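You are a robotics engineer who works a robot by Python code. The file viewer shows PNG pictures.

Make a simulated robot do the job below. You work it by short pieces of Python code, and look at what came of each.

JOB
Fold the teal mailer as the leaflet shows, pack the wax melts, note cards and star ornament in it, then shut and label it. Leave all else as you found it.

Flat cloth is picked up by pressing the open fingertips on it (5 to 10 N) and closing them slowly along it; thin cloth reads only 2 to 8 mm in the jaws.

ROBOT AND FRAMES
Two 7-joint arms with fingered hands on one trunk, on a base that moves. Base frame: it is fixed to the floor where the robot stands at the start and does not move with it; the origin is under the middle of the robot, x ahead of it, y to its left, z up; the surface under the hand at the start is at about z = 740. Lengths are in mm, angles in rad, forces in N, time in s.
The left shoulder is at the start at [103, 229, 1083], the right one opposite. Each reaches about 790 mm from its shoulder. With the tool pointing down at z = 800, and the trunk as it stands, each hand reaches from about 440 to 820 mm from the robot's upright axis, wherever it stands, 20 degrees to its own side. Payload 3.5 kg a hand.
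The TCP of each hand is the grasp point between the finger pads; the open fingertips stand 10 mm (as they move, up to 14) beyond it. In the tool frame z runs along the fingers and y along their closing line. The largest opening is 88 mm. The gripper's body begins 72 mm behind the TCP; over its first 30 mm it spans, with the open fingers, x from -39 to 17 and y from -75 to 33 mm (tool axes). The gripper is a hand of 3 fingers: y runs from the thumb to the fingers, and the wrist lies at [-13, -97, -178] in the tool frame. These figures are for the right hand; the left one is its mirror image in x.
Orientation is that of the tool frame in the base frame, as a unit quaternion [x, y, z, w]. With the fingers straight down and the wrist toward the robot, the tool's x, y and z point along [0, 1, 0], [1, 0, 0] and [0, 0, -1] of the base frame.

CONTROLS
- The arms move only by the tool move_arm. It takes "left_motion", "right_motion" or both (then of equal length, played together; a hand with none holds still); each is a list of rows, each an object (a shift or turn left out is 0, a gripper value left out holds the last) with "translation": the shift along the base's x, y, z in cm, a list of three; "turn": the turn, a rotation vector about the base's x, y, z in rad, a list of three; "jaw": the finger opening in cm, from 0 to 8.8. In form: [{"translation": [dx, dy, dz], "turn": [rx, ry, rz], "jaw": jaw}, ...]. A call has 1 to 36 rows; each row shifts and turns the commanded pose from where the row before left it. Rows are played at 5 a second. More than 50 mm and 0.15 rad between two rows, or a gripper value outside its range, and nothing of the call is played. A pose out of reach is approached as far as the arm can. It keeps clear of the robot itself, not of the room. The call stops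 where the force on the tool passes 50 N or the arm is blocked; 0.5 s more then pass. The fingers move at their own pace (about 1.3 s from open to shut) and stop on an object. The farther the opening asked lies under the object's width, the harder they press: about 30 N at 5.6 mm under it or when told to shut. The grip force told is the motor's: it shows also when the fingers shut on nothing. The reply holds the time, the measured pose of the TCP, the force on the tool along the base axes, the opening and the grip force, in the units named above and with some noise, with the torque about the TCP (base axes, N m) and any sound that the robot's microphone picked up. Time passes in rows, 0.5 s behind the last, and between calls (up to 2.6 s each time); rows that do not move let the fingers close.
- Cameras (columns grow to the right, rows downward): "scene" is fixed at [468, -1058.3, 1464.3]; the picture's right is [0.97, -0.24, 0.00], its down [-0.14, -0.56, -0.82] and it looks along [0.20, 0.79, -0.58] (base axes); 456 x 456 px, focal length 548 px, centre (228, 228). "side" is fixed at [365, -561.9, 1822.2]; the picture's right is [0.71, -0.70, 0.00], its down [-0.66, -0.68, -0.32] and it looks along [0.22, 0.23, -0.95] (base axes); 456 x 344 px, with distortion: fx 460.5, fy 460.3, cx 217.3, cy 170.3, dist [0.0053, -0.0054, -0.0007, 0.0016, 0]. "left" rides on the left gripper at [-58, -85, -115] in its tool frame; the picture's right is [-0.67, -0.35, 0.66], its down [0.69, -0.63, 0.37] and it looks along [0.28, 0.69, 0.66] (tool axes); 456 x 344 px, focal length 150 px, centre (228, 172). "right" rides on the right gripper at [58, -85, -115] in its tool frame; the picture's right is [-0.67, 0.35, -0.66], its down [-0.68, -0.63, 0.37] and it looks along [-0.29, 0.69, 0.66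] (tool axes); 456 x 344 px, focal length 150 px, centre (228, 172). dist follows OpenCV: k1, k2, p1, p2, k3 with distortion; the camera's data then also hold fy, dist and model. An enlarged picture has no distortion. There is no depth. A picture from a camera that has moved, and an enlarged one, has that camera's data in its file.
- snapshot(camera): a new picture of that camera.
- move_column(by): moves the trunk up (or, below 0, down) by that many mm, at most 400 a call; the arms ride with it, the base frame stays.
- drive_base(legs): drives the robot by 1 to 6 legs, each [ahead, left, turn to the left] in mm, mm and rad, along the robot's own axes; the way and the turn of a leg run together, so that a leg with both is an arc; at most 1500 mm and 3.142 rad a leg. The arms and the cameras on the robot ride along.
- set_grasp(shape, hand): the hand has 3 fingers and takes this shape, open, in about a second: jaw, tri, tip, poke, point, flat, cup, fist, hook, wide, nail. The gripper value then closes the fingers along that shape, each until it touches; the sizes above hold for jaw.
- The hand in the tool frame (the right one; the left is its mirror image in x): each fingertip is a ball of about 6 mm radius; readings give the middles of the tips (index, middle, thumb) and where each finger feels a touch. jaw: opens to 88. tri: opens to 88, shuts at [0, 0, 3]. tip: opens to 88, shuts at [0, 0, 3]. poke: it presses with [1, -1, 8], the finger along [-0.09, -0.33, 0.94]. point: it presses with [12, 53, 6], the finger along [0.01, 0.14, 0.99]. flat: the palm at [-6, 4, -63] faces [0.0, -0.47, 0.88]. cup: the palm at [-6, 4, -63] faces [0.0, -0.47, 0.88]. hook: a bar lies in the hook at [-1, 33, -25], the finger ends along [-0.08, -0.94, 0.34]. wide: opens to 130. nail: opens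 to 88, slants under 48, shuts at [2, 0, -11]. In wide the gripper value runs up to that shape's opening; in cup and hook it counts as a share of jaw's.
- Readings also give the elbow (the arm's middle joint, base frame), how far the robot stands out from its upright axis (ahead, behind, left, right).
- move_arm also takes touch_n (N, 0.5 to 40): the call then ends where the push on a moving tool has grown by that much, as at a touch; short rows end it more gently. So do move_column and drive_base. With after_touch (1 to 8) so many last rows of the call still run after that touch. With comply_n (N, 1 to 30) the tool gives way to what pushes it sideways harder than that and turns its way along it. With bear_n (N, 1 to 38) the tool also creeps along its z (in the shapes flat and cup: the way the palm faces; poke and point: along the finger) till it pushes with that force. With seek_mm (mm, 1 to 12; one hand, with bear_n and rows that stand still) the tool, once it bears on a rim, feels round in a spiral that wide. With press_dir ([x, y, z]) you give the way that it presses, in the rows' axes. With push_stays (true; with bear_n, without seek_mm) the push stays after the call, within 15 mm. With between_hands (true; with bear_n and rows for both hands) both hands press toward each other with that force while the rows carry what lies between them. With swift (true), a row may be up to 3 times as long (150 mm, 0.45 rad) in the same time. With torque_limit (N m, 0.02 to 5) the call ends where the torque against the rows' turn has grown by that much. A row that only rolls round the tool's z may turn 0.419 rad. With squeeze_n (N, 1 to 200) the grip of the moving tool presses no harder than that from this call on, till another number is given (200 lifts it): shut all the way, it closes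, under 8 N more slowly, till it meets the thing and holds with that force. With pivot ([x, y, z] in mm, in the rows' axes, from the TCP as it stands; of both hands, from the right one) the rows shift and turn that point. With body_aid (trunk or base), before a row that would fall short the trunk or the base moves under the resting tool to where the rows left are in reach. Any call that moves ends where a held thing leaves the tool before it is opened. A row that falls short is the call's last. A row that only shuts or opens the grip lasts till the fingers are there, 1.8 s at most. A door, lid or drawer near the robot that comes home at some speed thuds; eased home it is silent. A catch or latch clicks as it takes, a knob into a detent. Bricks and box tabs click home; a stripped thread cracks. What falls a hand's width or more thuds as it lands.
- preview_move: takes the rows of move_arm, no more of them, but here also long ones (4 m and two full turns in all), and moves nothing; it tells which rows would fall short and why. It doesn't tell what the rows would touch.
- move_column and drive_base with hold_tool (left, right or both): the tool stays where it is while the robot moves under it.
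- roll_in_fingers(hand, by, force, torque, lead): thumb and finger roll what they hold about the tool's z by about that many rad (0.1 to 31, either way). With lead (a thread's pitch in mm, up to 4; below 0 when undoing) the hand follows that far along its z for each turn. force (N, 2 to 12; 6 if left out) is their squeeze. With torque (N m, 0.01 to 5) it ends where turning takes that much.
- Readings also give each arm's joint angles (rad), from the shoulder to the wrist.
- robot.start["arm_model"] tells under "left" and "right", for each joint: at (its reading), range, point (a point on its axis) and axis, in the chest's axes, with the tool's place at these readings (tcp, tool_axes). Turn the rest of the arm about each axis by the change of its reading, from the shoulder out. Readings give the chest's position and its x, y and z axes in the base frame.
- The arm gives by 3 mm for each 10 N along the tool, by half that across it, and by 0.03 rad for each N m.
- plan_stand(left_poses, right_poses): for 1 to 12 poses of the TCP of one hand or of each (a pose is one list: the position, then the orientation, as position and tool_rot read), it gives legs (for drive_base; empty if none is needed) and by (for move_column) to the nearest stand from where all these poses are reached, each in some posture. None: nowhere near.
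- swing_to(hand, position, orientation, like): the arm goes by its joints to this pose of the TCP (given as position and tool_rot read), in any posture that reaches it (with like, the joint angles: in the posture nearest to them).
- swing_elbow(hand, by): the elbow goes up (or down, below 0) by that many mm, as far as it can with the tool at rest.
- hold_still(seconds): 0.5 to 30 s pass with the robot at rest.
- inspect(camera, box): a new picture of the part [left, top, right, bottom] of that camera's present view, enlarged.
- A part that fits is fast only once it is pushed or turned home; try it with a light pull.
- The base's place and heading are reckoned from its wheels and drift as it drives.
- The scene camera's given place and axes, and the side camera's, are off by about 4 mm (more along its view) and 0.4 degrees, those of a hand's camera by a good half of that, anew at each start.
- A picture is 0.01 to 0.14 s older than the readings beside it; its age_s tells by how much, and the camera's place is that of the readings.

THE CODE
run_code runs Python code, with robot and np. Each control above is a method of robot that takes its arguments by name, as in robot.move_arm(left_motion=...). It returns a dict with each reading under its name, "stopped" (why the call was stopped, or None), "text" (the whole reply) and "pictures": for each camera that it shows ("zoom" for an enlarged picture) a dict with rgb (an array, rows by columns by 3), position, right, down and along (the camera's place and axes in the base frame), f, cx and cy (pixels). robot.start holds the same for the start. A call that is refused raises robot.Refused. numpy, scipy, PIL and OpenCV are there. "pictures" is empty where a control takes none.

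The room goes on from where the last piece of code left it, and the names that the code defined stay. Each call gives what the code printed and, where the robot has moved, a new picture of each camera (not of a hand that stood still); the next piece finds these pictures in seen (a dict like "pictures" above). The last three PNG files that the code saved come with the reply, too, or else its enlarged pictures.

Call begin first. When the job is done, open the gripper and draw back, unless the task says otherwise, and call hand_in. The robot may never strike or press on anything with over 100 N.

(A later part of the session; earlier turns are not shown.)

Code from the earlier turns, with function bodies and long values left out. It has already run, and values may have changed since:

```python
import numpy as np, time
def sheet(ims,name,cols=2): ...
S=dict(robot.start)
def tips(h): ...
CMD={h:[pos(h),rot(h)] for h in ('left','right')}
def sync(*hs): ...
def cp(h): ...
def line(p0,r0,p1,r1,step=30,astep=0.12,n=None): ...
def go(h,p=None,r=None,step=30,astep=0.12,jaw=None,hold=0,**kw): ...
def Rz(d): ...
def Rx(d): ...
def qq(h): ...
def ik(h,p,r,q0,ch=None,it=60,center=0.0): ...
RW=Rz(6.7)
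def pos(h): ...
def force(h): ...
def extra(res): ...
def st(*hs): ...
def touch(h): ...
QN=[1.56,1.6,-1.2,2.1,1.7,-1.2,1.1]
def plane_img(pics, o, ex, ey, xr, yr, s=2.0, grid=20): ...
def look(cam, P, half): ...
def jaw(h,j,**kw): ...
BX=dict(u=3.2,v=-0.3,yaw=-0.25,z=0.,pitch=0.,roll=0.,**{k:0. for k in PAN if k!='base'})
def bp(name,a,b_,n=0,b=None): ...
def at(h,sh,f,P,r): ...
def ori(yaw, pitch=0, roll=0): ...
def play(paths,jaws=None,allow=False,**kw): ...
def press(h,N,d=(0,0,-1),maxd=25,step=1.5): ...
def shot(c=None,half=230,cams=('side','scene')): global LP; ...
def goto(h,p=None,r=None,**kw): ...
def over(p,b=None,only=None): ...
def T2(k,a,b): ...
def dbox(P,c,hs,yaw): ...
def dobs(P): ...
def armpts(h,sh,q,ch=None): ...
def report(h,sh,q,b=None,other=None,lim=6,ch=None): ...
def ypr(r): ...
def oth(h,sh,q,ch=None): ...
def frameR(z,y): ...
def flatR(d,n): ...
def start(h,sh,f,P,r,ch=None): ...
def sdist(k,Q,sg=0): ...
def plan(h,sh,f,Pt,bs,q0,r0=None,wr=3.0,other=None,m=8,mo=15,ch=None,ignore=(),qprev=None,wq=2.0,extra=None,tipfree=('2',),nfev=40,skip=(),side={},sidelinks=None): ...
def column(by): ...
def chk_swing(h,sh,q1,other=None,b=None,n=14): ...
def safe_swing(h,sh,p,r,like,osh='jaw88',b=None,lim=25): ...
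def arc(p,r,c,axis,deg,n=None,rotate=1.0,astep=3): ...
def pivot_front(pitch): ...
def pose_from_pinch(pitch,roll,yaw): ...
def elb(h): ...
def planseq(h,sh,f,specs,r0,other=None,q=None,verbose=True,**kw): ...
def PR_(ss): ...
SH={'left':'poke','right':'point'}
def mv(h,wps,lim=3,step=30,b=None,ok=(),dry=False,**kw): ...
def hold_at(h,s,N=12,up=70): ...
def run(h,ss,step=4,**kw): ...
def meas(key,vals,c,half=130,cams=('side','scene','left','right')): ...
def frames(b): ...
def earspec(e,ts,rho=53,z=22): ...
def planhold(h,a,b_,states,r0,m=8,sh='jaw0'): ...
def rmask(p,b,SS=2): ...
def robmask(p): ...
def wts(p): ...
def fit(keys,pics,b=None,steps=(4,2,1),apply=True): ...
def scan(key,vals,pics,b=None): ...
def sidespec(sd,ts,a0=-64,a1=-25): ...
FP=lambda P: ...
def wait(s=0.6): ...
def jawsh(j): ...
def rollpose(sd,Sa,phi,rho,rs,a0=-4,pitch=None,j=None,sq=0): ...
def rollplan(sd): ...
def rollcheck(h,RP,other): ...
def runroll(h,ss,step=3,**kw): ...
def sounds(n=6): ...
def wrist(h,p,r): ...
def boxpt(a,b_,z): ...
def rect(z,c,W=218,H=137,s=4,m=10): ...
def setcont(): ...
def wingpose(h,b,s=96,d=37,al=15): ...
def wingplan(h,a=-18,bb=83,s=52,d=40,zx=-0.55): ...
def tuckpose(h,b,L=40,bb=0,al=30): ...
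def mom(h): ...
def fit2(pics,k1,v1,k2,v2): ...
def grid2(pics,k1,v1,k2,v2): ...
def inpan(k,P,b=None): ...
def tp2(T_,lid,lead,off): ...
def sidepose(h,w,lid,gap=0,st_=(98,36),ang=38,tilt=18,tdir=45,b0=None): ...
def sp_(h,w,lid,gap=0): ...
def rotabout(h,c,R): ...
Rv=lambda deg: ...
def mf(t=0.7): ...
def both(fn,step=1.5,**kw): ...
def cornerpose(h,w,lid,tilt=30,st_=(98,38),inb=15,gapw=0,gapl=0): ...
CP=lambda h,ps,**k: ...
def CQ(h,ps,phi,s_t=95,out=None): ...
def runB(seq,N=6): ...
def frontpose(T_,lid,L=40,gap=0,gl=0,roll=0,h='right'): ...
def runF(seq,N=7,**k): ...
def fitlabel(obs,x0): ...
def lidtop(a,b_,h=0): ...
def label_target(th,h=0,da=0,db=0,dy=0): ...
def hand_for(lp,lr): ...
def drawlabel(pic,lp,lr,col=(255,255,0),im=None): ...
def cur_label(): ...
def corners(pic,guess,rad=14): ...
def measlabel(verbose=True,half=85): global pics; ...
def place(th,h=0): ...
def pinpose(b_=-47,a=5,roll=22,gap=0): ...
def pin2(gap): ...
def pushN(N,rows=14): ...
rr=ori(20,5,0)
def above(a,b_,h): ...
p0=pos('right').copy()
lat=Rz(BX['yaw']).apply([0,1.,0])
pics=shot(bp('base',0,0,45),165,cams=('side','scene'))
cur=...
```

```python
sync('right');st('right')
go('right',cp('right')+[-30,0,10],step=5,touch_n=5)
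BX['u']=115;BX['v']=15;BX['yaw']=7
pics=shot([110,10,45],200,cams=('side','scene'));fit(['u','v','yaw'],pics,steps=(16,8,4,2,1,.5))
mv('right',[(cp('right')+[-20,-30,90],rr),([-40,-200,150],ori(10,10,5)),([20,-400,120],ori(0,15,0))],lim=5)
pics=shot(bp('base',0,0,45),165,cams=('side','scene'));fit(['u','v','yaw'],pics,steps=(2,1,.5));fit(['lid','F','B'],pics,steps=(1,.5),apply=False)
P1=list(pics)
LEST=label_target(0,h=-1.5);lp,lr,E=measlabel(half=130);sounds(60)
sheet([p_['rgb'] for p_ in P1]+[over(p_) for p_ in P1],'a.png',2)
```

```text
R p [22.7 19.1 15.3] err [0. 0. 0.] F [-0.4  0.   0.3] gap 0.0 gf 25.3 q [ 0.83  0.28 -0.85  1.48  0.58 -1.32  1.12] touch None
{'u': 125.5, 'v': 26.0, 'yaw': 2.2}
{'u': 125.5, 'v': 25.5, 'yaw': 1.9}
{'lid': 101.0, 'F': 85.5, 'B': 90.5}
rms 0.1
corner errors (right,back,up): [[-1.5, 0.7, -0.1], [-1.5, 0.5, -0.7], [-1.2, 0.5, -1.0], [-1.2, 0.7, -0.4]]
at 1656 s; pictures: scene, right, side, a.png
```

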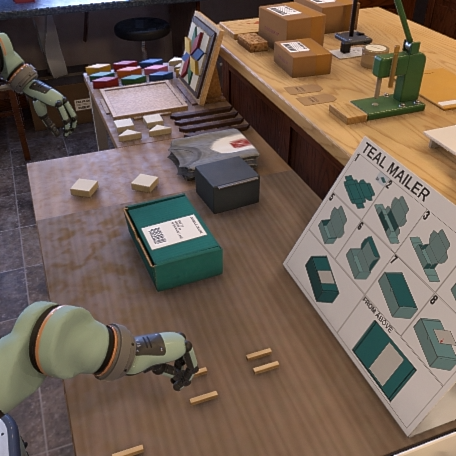

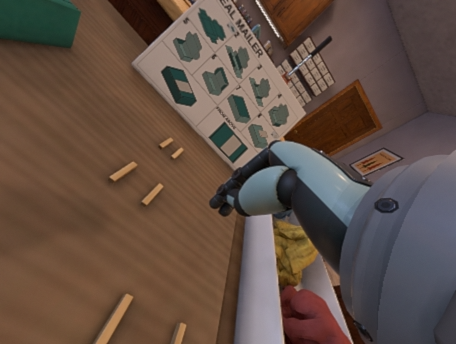

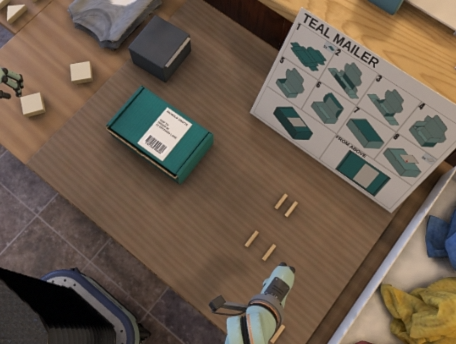

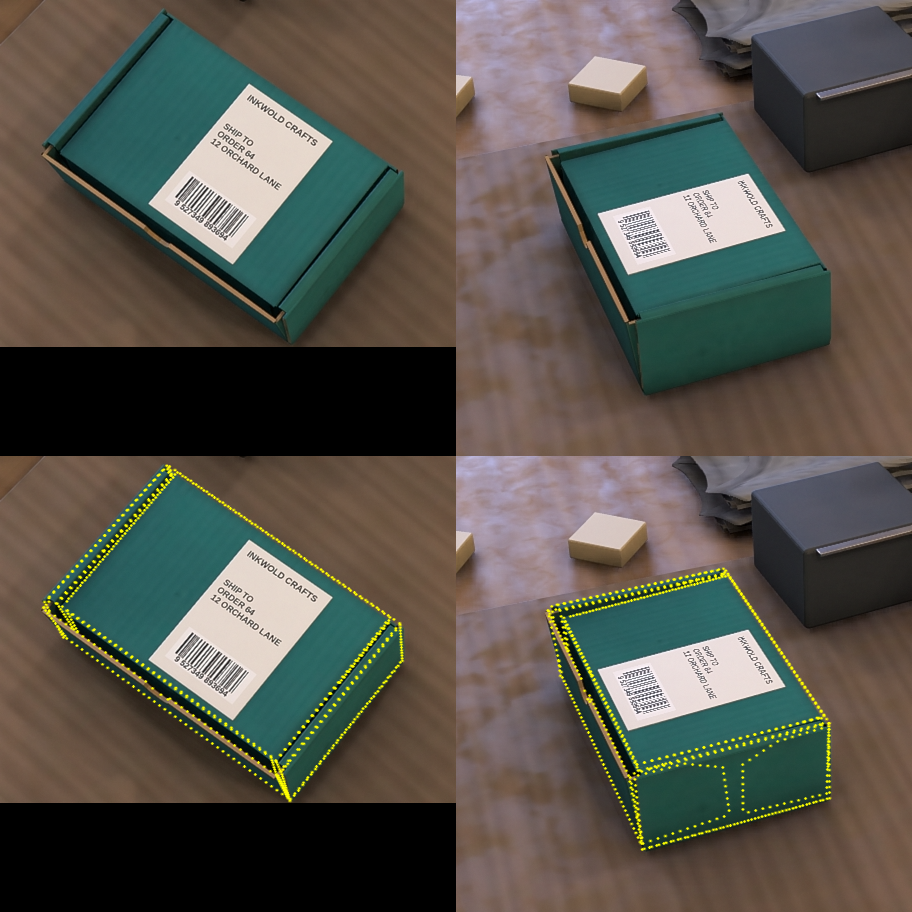

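```python
def boxview(pic,z,s=4):
    R=Rz(BX['yaw']);return plane_img([pic],boxpt(0,0,z),R.apply([0,-1.,0]),R.apply([-1.,0,0]),(-120,120),(-80,90),s=s,grid=20)
pp_=shot(bp('base',-30,0,50),135,cams=('side','scene'))
sheet([boxview(P1[0],64.5),boxview(P1[1],64.5)],'a.png',1)
z1=look('scene',bp('base',-66,-105,35),45);z2=look('side',bp('base',-66,-100,40),45);z3=look('side',bp('base',-66,100,50),45);z4=look('scene',bp('base',-66,100,55),45)
sheet([z1['rgb'],z2['rgb'],z3['rgb'],z4['rgb']],'b.png',2)
```

```text
at 1656 s; pictures: a.png, b.png
```

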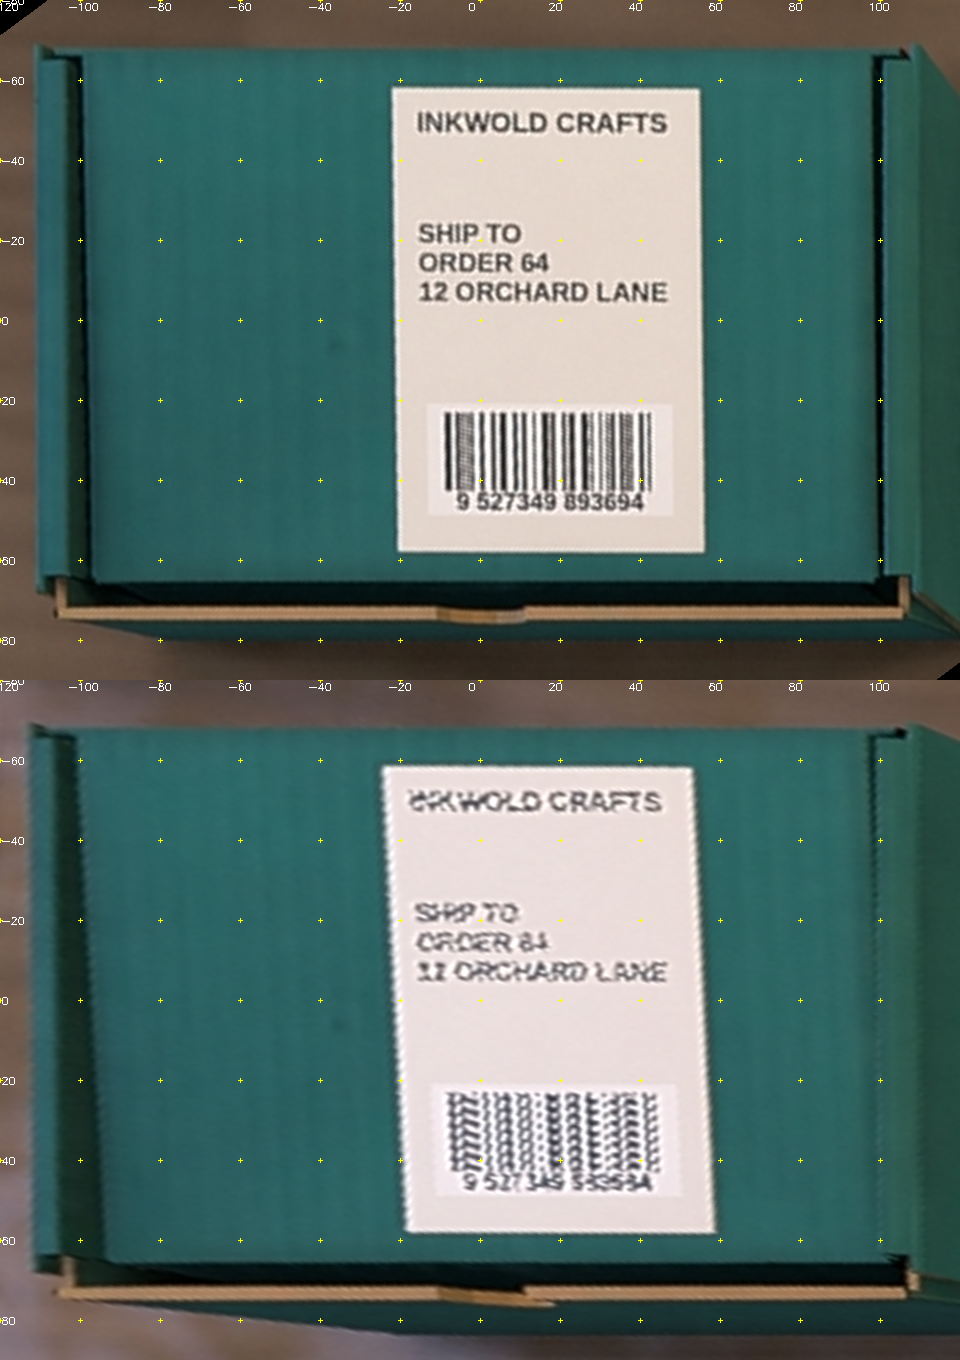

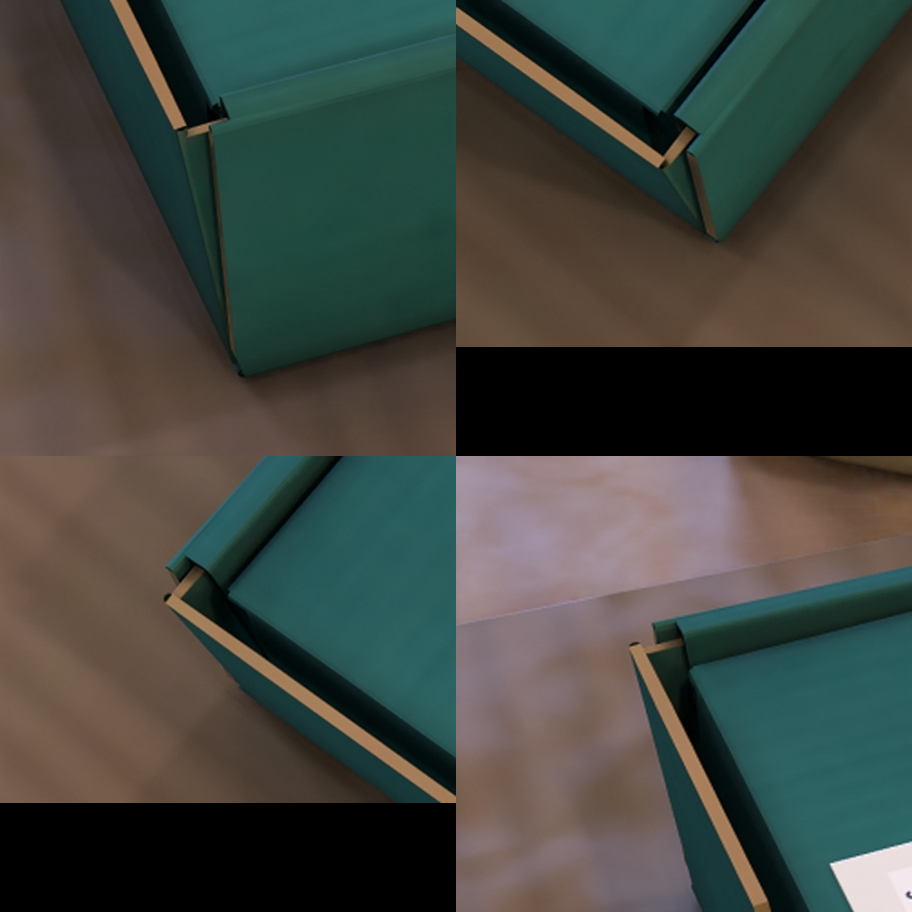

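```python
BX['F']=84.5;sync('left','right')
jaw('left',0,squeeze_n=25);SH['left']='jaw0'
rh=ori(-45,15,0);ph=at('left','jaw0','m',lidtop(0,50,7)[0],rh)
ql,e=ik('left',ph,rh,qq('left'),center=.2);print(np.round(ph),np.round(ql,2),e,report('left','jaw0',ql,lim=15))
rw_=ori(80,0,-25);pw=at('right','jaw0','m',bp('F',-66.7-50,22,-(1.3+6+6)),rw_)
qr,e=ik('right',pw,rw_,QN,center=.2);print(np.round(pw),np.round(qr,2),e,report('right','jaw0',qr,None,oth('left','jaw0',ql),lim=25))
mv('left',[(ph+[-20,60,70],rh),ph+[0,0,15]],lim=6);goto('left',ph+[0,0,10],rh)
mv('right',[([0,-200,130],ori(45,5,-10)),(pw+[-15,-50,50],rw_),pw+[-8,0,8],pw],lim=4,dry=True)
```

```text
[113.  73.  74.] [ 1.09  0.65 -1.03  1.25  1.35 -0.61  0.1 ] 1.1507380646588115e-08 {'lid': (-0.3, 't2')}
[29. 41. 49.] [ 1.37  0.53 -1.52  1.45  1.02 -0.63  0.19] 2.2641076179851118e-09 {'F': (5.9, 'm1'), 'lid': (16.8, 'm1'), 'T': (15.4, 'm2')}
at 1662 s; pictures: scene, left, side
```

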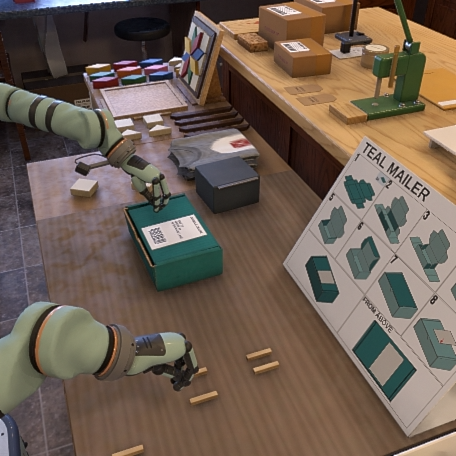

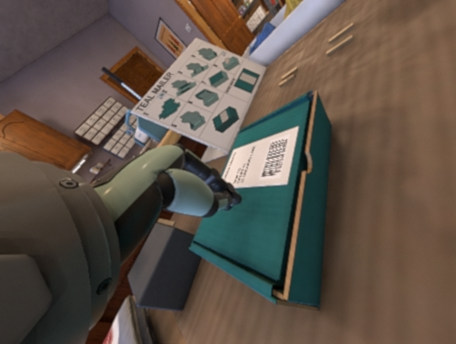

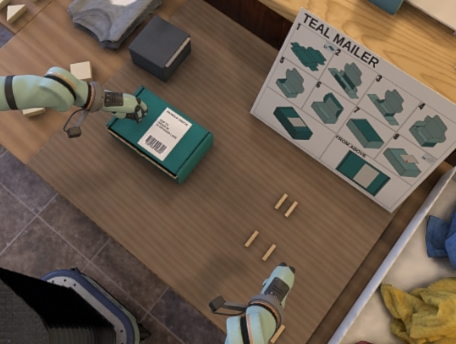

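```python
press('left',11)
mv('right',[([0,-200,130],ori(45,5,-10)),(pw+[-15,-50,50],rw_),pw+[-8,0,8],pw],lim=4);goto('right',pw,rw_)
fw=Rz(BX['yaw']).apply([1.,0,0]);p0=pos('right').copy()
for k in range(14):
    go('right',cp('right')+fw*1.5,step=0.8,allow=True);f=mf(0.5);print(round((pos('right')-p0)@fw,1),np.round(f['right'],1),np.round(f['left'],1))
    if -f['right']@fw>5.5: break
pics=shot(bp('base',-20,0,45),150,cams=('side','scene'))
sheet([boxview(pics[0],64.5,3),boxview(pics[1],64.5,3)],'a.png',1)
```

```text
press left 12.2
0.8 [0.1 0.1 0.1] [ 2.  -2.2 12.6]
1.6 [ 0.   0.1 -0.3] [ 1.7 -1.7 12.4]
3.5 [0.  0.2 0.2] [ 1.9 -1.2 12.9]
5.3 [-0.2 -0.3 -0.3] [ 1.5 -1.9 12.4]
6.9 [ 0.4  0.6 -0.1] [ 1.4 -1.4 12.7]
8.7 [ 0.3 -0.  -0.4] [ 1.8 -1.6 12.2]
10.2 [-0.2 -0.3 -0.2] [ 1.6 -1.3 12.3]
9.8 [-1.7 -1.1 -1.2] [ 1.8 -1.2 12.1]
11.1 [-2.7  0.5 -2.1] [ 1.9 -1.2 12.6]
12.6 [-3.3  0.5 -0.8] [ 2.  -1.4 12.5]
14.4 [-3.3  0.3 -0.6] [ 2.  -1.2 12.3]
15.4 [-3.7 -1.   0.3] [ 2.4 -1.1 12.2]
15.7 [-7.2 -0.9 -0.6] [ 3.  -0.  12.2]
at 1690 s; pictures: scene, right, left, side, a.png
```

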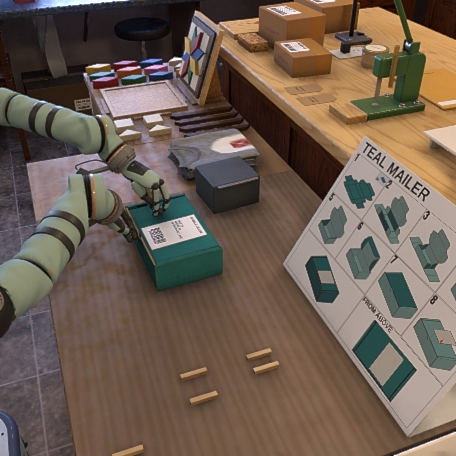

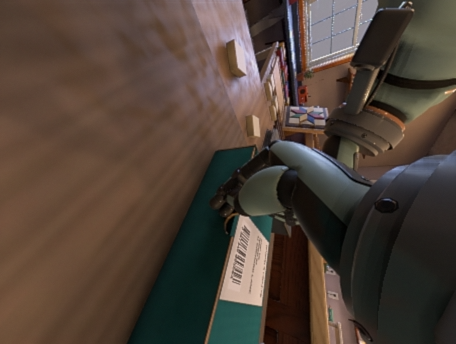

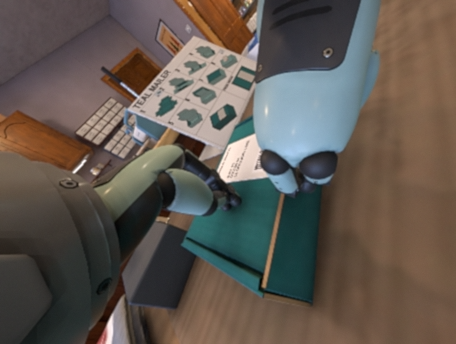

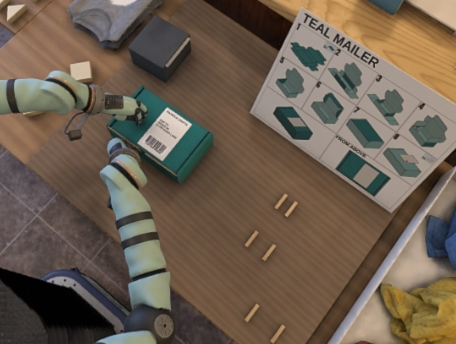

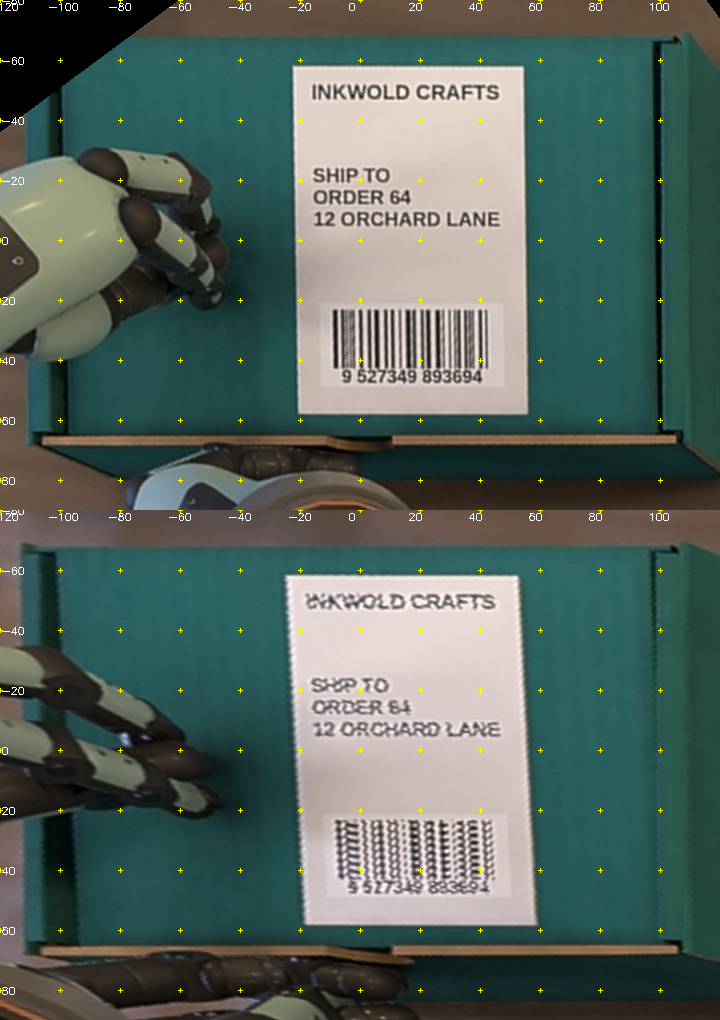

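```python
wait(6)
go('right',cp('right')-fw*16,step=1,allow=True);go('right',cp('right')-fw*15+[0,0,10],step=5,allow=True)
go('left',cp('left')+[0,0,14],step=2,allow=True)
mv('left',[cp('left')+[-10,20,40],([-60,300,200],ori(-30,10,0))],lim=5)
mv('right',[(cp('right')+[-15,-50,60],rw_),([-20,-220,150],ori(40,5,-5)),([-20,-400,150],ori(0,15,0))],lim=5)
wait(5)
pics=shot(bp('base',0,0,45),165,cams=('side','scene'));fit(['u','v','yaw'],pics,steps=(1,.5));P1=list(pics)
sheet([boxview(P1[0],64.5,3.5),boxview(P1[1],64.5,3.5)],'a.png',1)
LEST=label_target(0,h=-1.5);lp,lr,E=measlabel(half=130)
```

```text
{'u': 125.5, 'v': 25.5, 'yaw': 1.9}
rms 0.1
corner errors (right,back,up): [[-1.7, 0.3, -0.3], [-1.7, 0.2, -0.9], [-1.6, 0.2, -1.0], [-1.6, 0.3, -0.5]]
at 1716 s; pictures: scene, right, left, side, a.png
```

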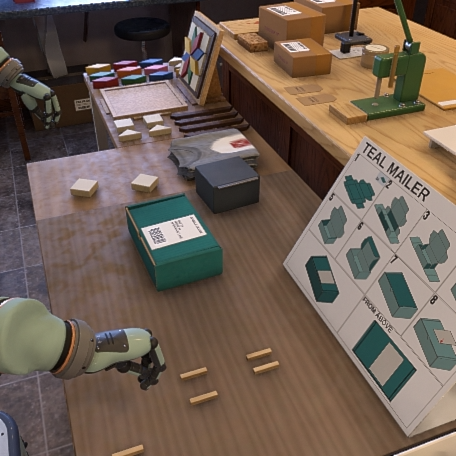

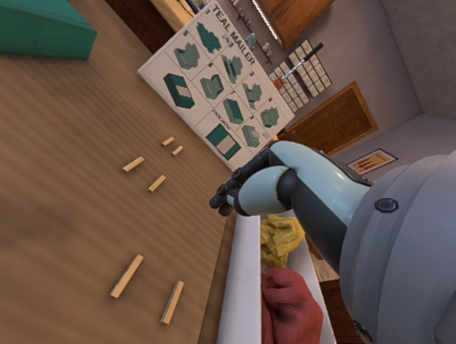

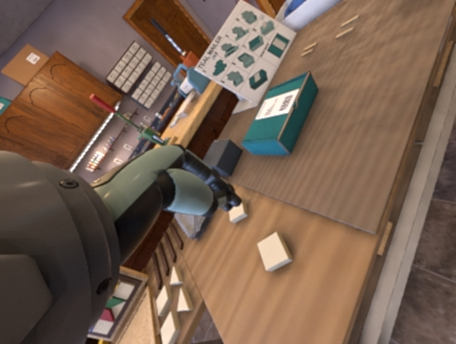

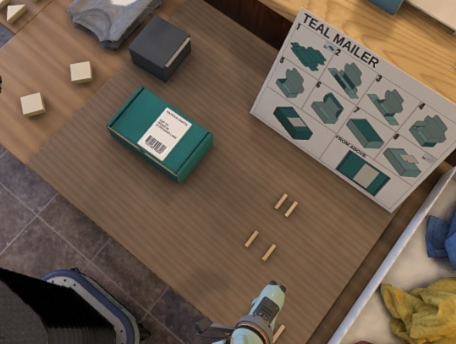

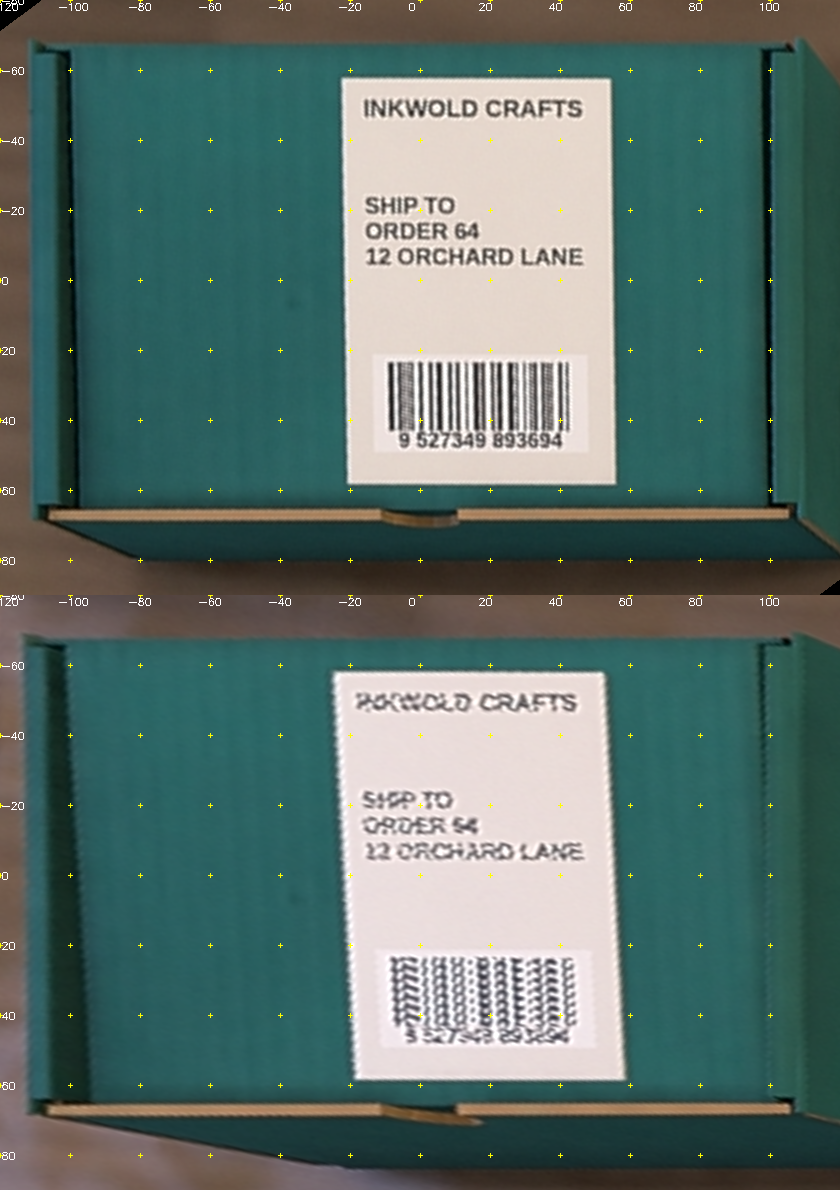

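```python
jaw('left',80,squeeze_n=25); jaw('right',80,squeeze_n=25)
r=robot.hold_still(seconds=20)
print(r['text'])
from PIL import Image
a=robot.snapshot(camera='scene')['pictures']['scene']['rgb']
b=robot.snapshot(camera='side')['pictures']['side']['rgb']
a0=robot.start['pictures']['scene']['rgb']; b0=robot.start['pictures']['side']['rgb']
im=np.vstack([np.hstack([a0,a]),np.hstack([b0,b])])
Image.fromarray(np.uint8(im)).resize((1368,1200),Image.LANCZOS).save('final_cmp.png')
```

```text
t: 1739.0
left_position: [363.3, 106.1, 947.7]
left_tool_rot: [0.832, 0.548, 0.046, 0.074]
left_wrist_force: [1.0, 0.5, 0.6]
left_mean force: [0.0, -0.01, 0.03]
left_moment: [0.01, 0.03, 0.0]
left_finger_gap: 79.1
left_gripper_force: 0.1
left_shape: jaw
left_fingertips: [[-6.7, 45.7, 3.1], [10.1, 45.7, 2.8], [0.5, -47.3, 1.9]]
left_joint angles: [0.663, 1.723, -0.728, 2.185, 1.429, -0.571, 0.538]
left_elbow: [5.2, 296.9, 1188.1]
right_position: [483.4, -589.3, 897.2]
right_tool_rot: [0.658, 0.742, 0.097, 0.088]
right_wrist_force: [1.1, 0.1, 0.5]
right_mean force: [0.01, -0.03, 0.0]
right_moment: [-0.03, -0.03, -0.04]
right_finger_gap: 79.9
right_gripper_force: 0.0
right_shape: jaw
right_fingertips: [[4.1, 46.0, 2.6], [-9.5, 45.7, 2.8], [-0.2, -46.0, 1.5]]
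right_joint angles: [0.112, 1.096, 0.038, 2.014, 1.028, -1.103, 0.803]
right_elbow: [87.0, -737.6, 1002.6]
trunk travel left (down, up): [-223.0, 231.0]
robot x, y, heading: [-59.9, -244.5, 0.117]
stands out: [555.0, 259.0, 604.0, 582.0]
chest position: [-42.5, -243.3, 1145.6]
chest axes: [[0.9828, 0.1147, -0.1447], [-0.1159, 0.9933, 0.0001], [0.1437, 0.0167, 0.9895]]
at 1739 s; pictures: scene, right, left, side, final_cmp.png
```

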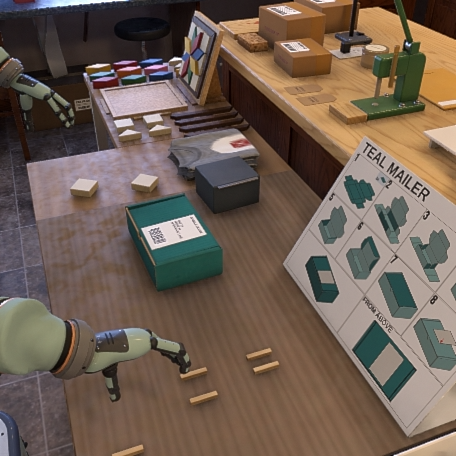

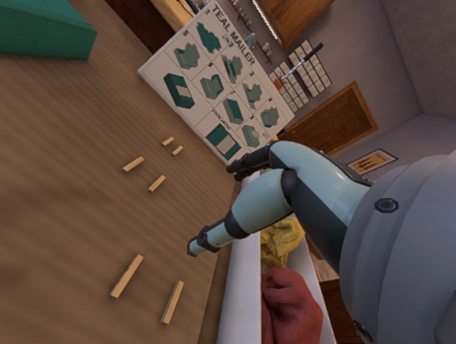

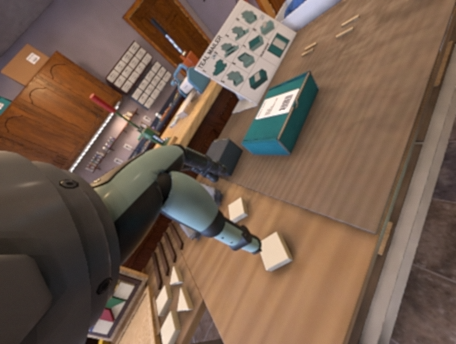

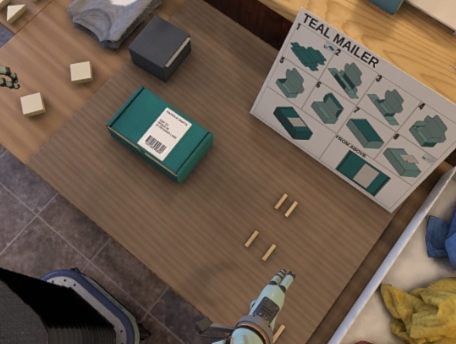

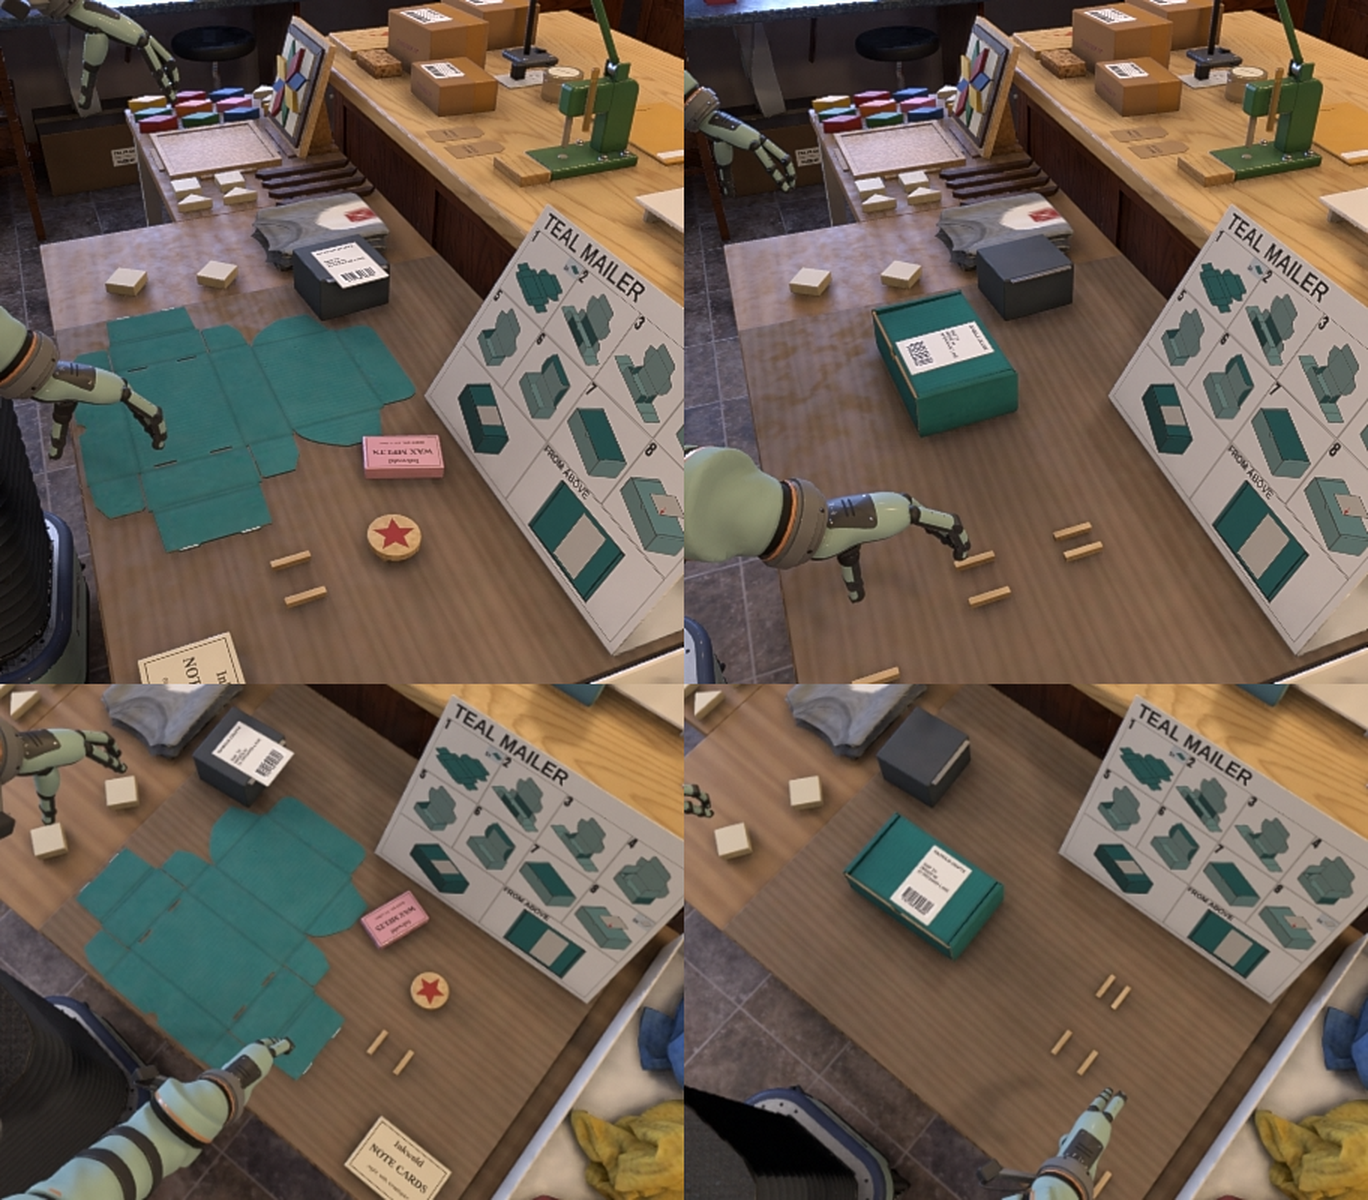

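```python
z1=robot.inspect(camera='scene',box=[115,180,235,300])['pictures']['zoom']['rgb']
z2=robot.inspect(camera='side',box=[95,75,225,190])['pictures']['zoom']['rgb']
Image.fromarray(np.uint8(z1)).resize((800,800),Image.LANCZOS).save('z1.png')
Image.fromarray(np.uint8(z2)).resize((900,int(900*z2.shape[0]/z2.shape[1])),Image.LANCZOS).save('z2.png')
```

```text
at 1739 s; pictures: z1.png, z2.png
```

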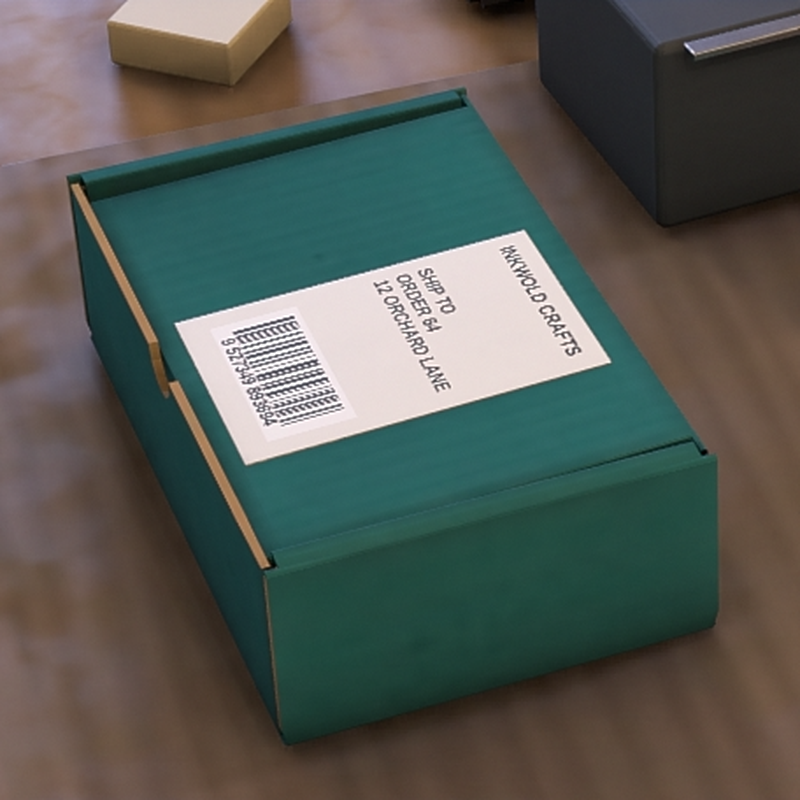

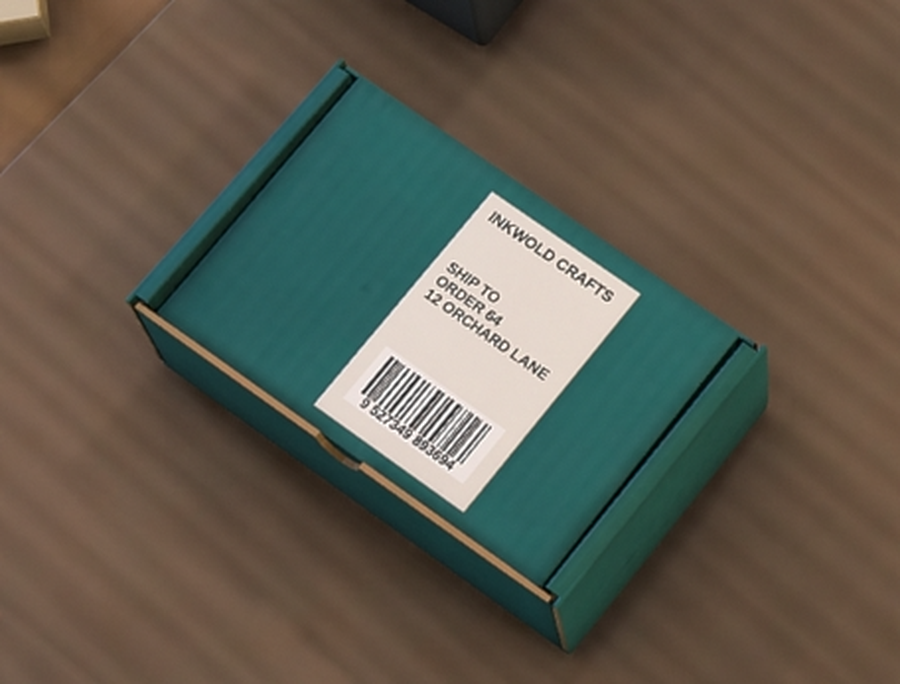

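Request:
hand_in()

```text
Handed in.
```

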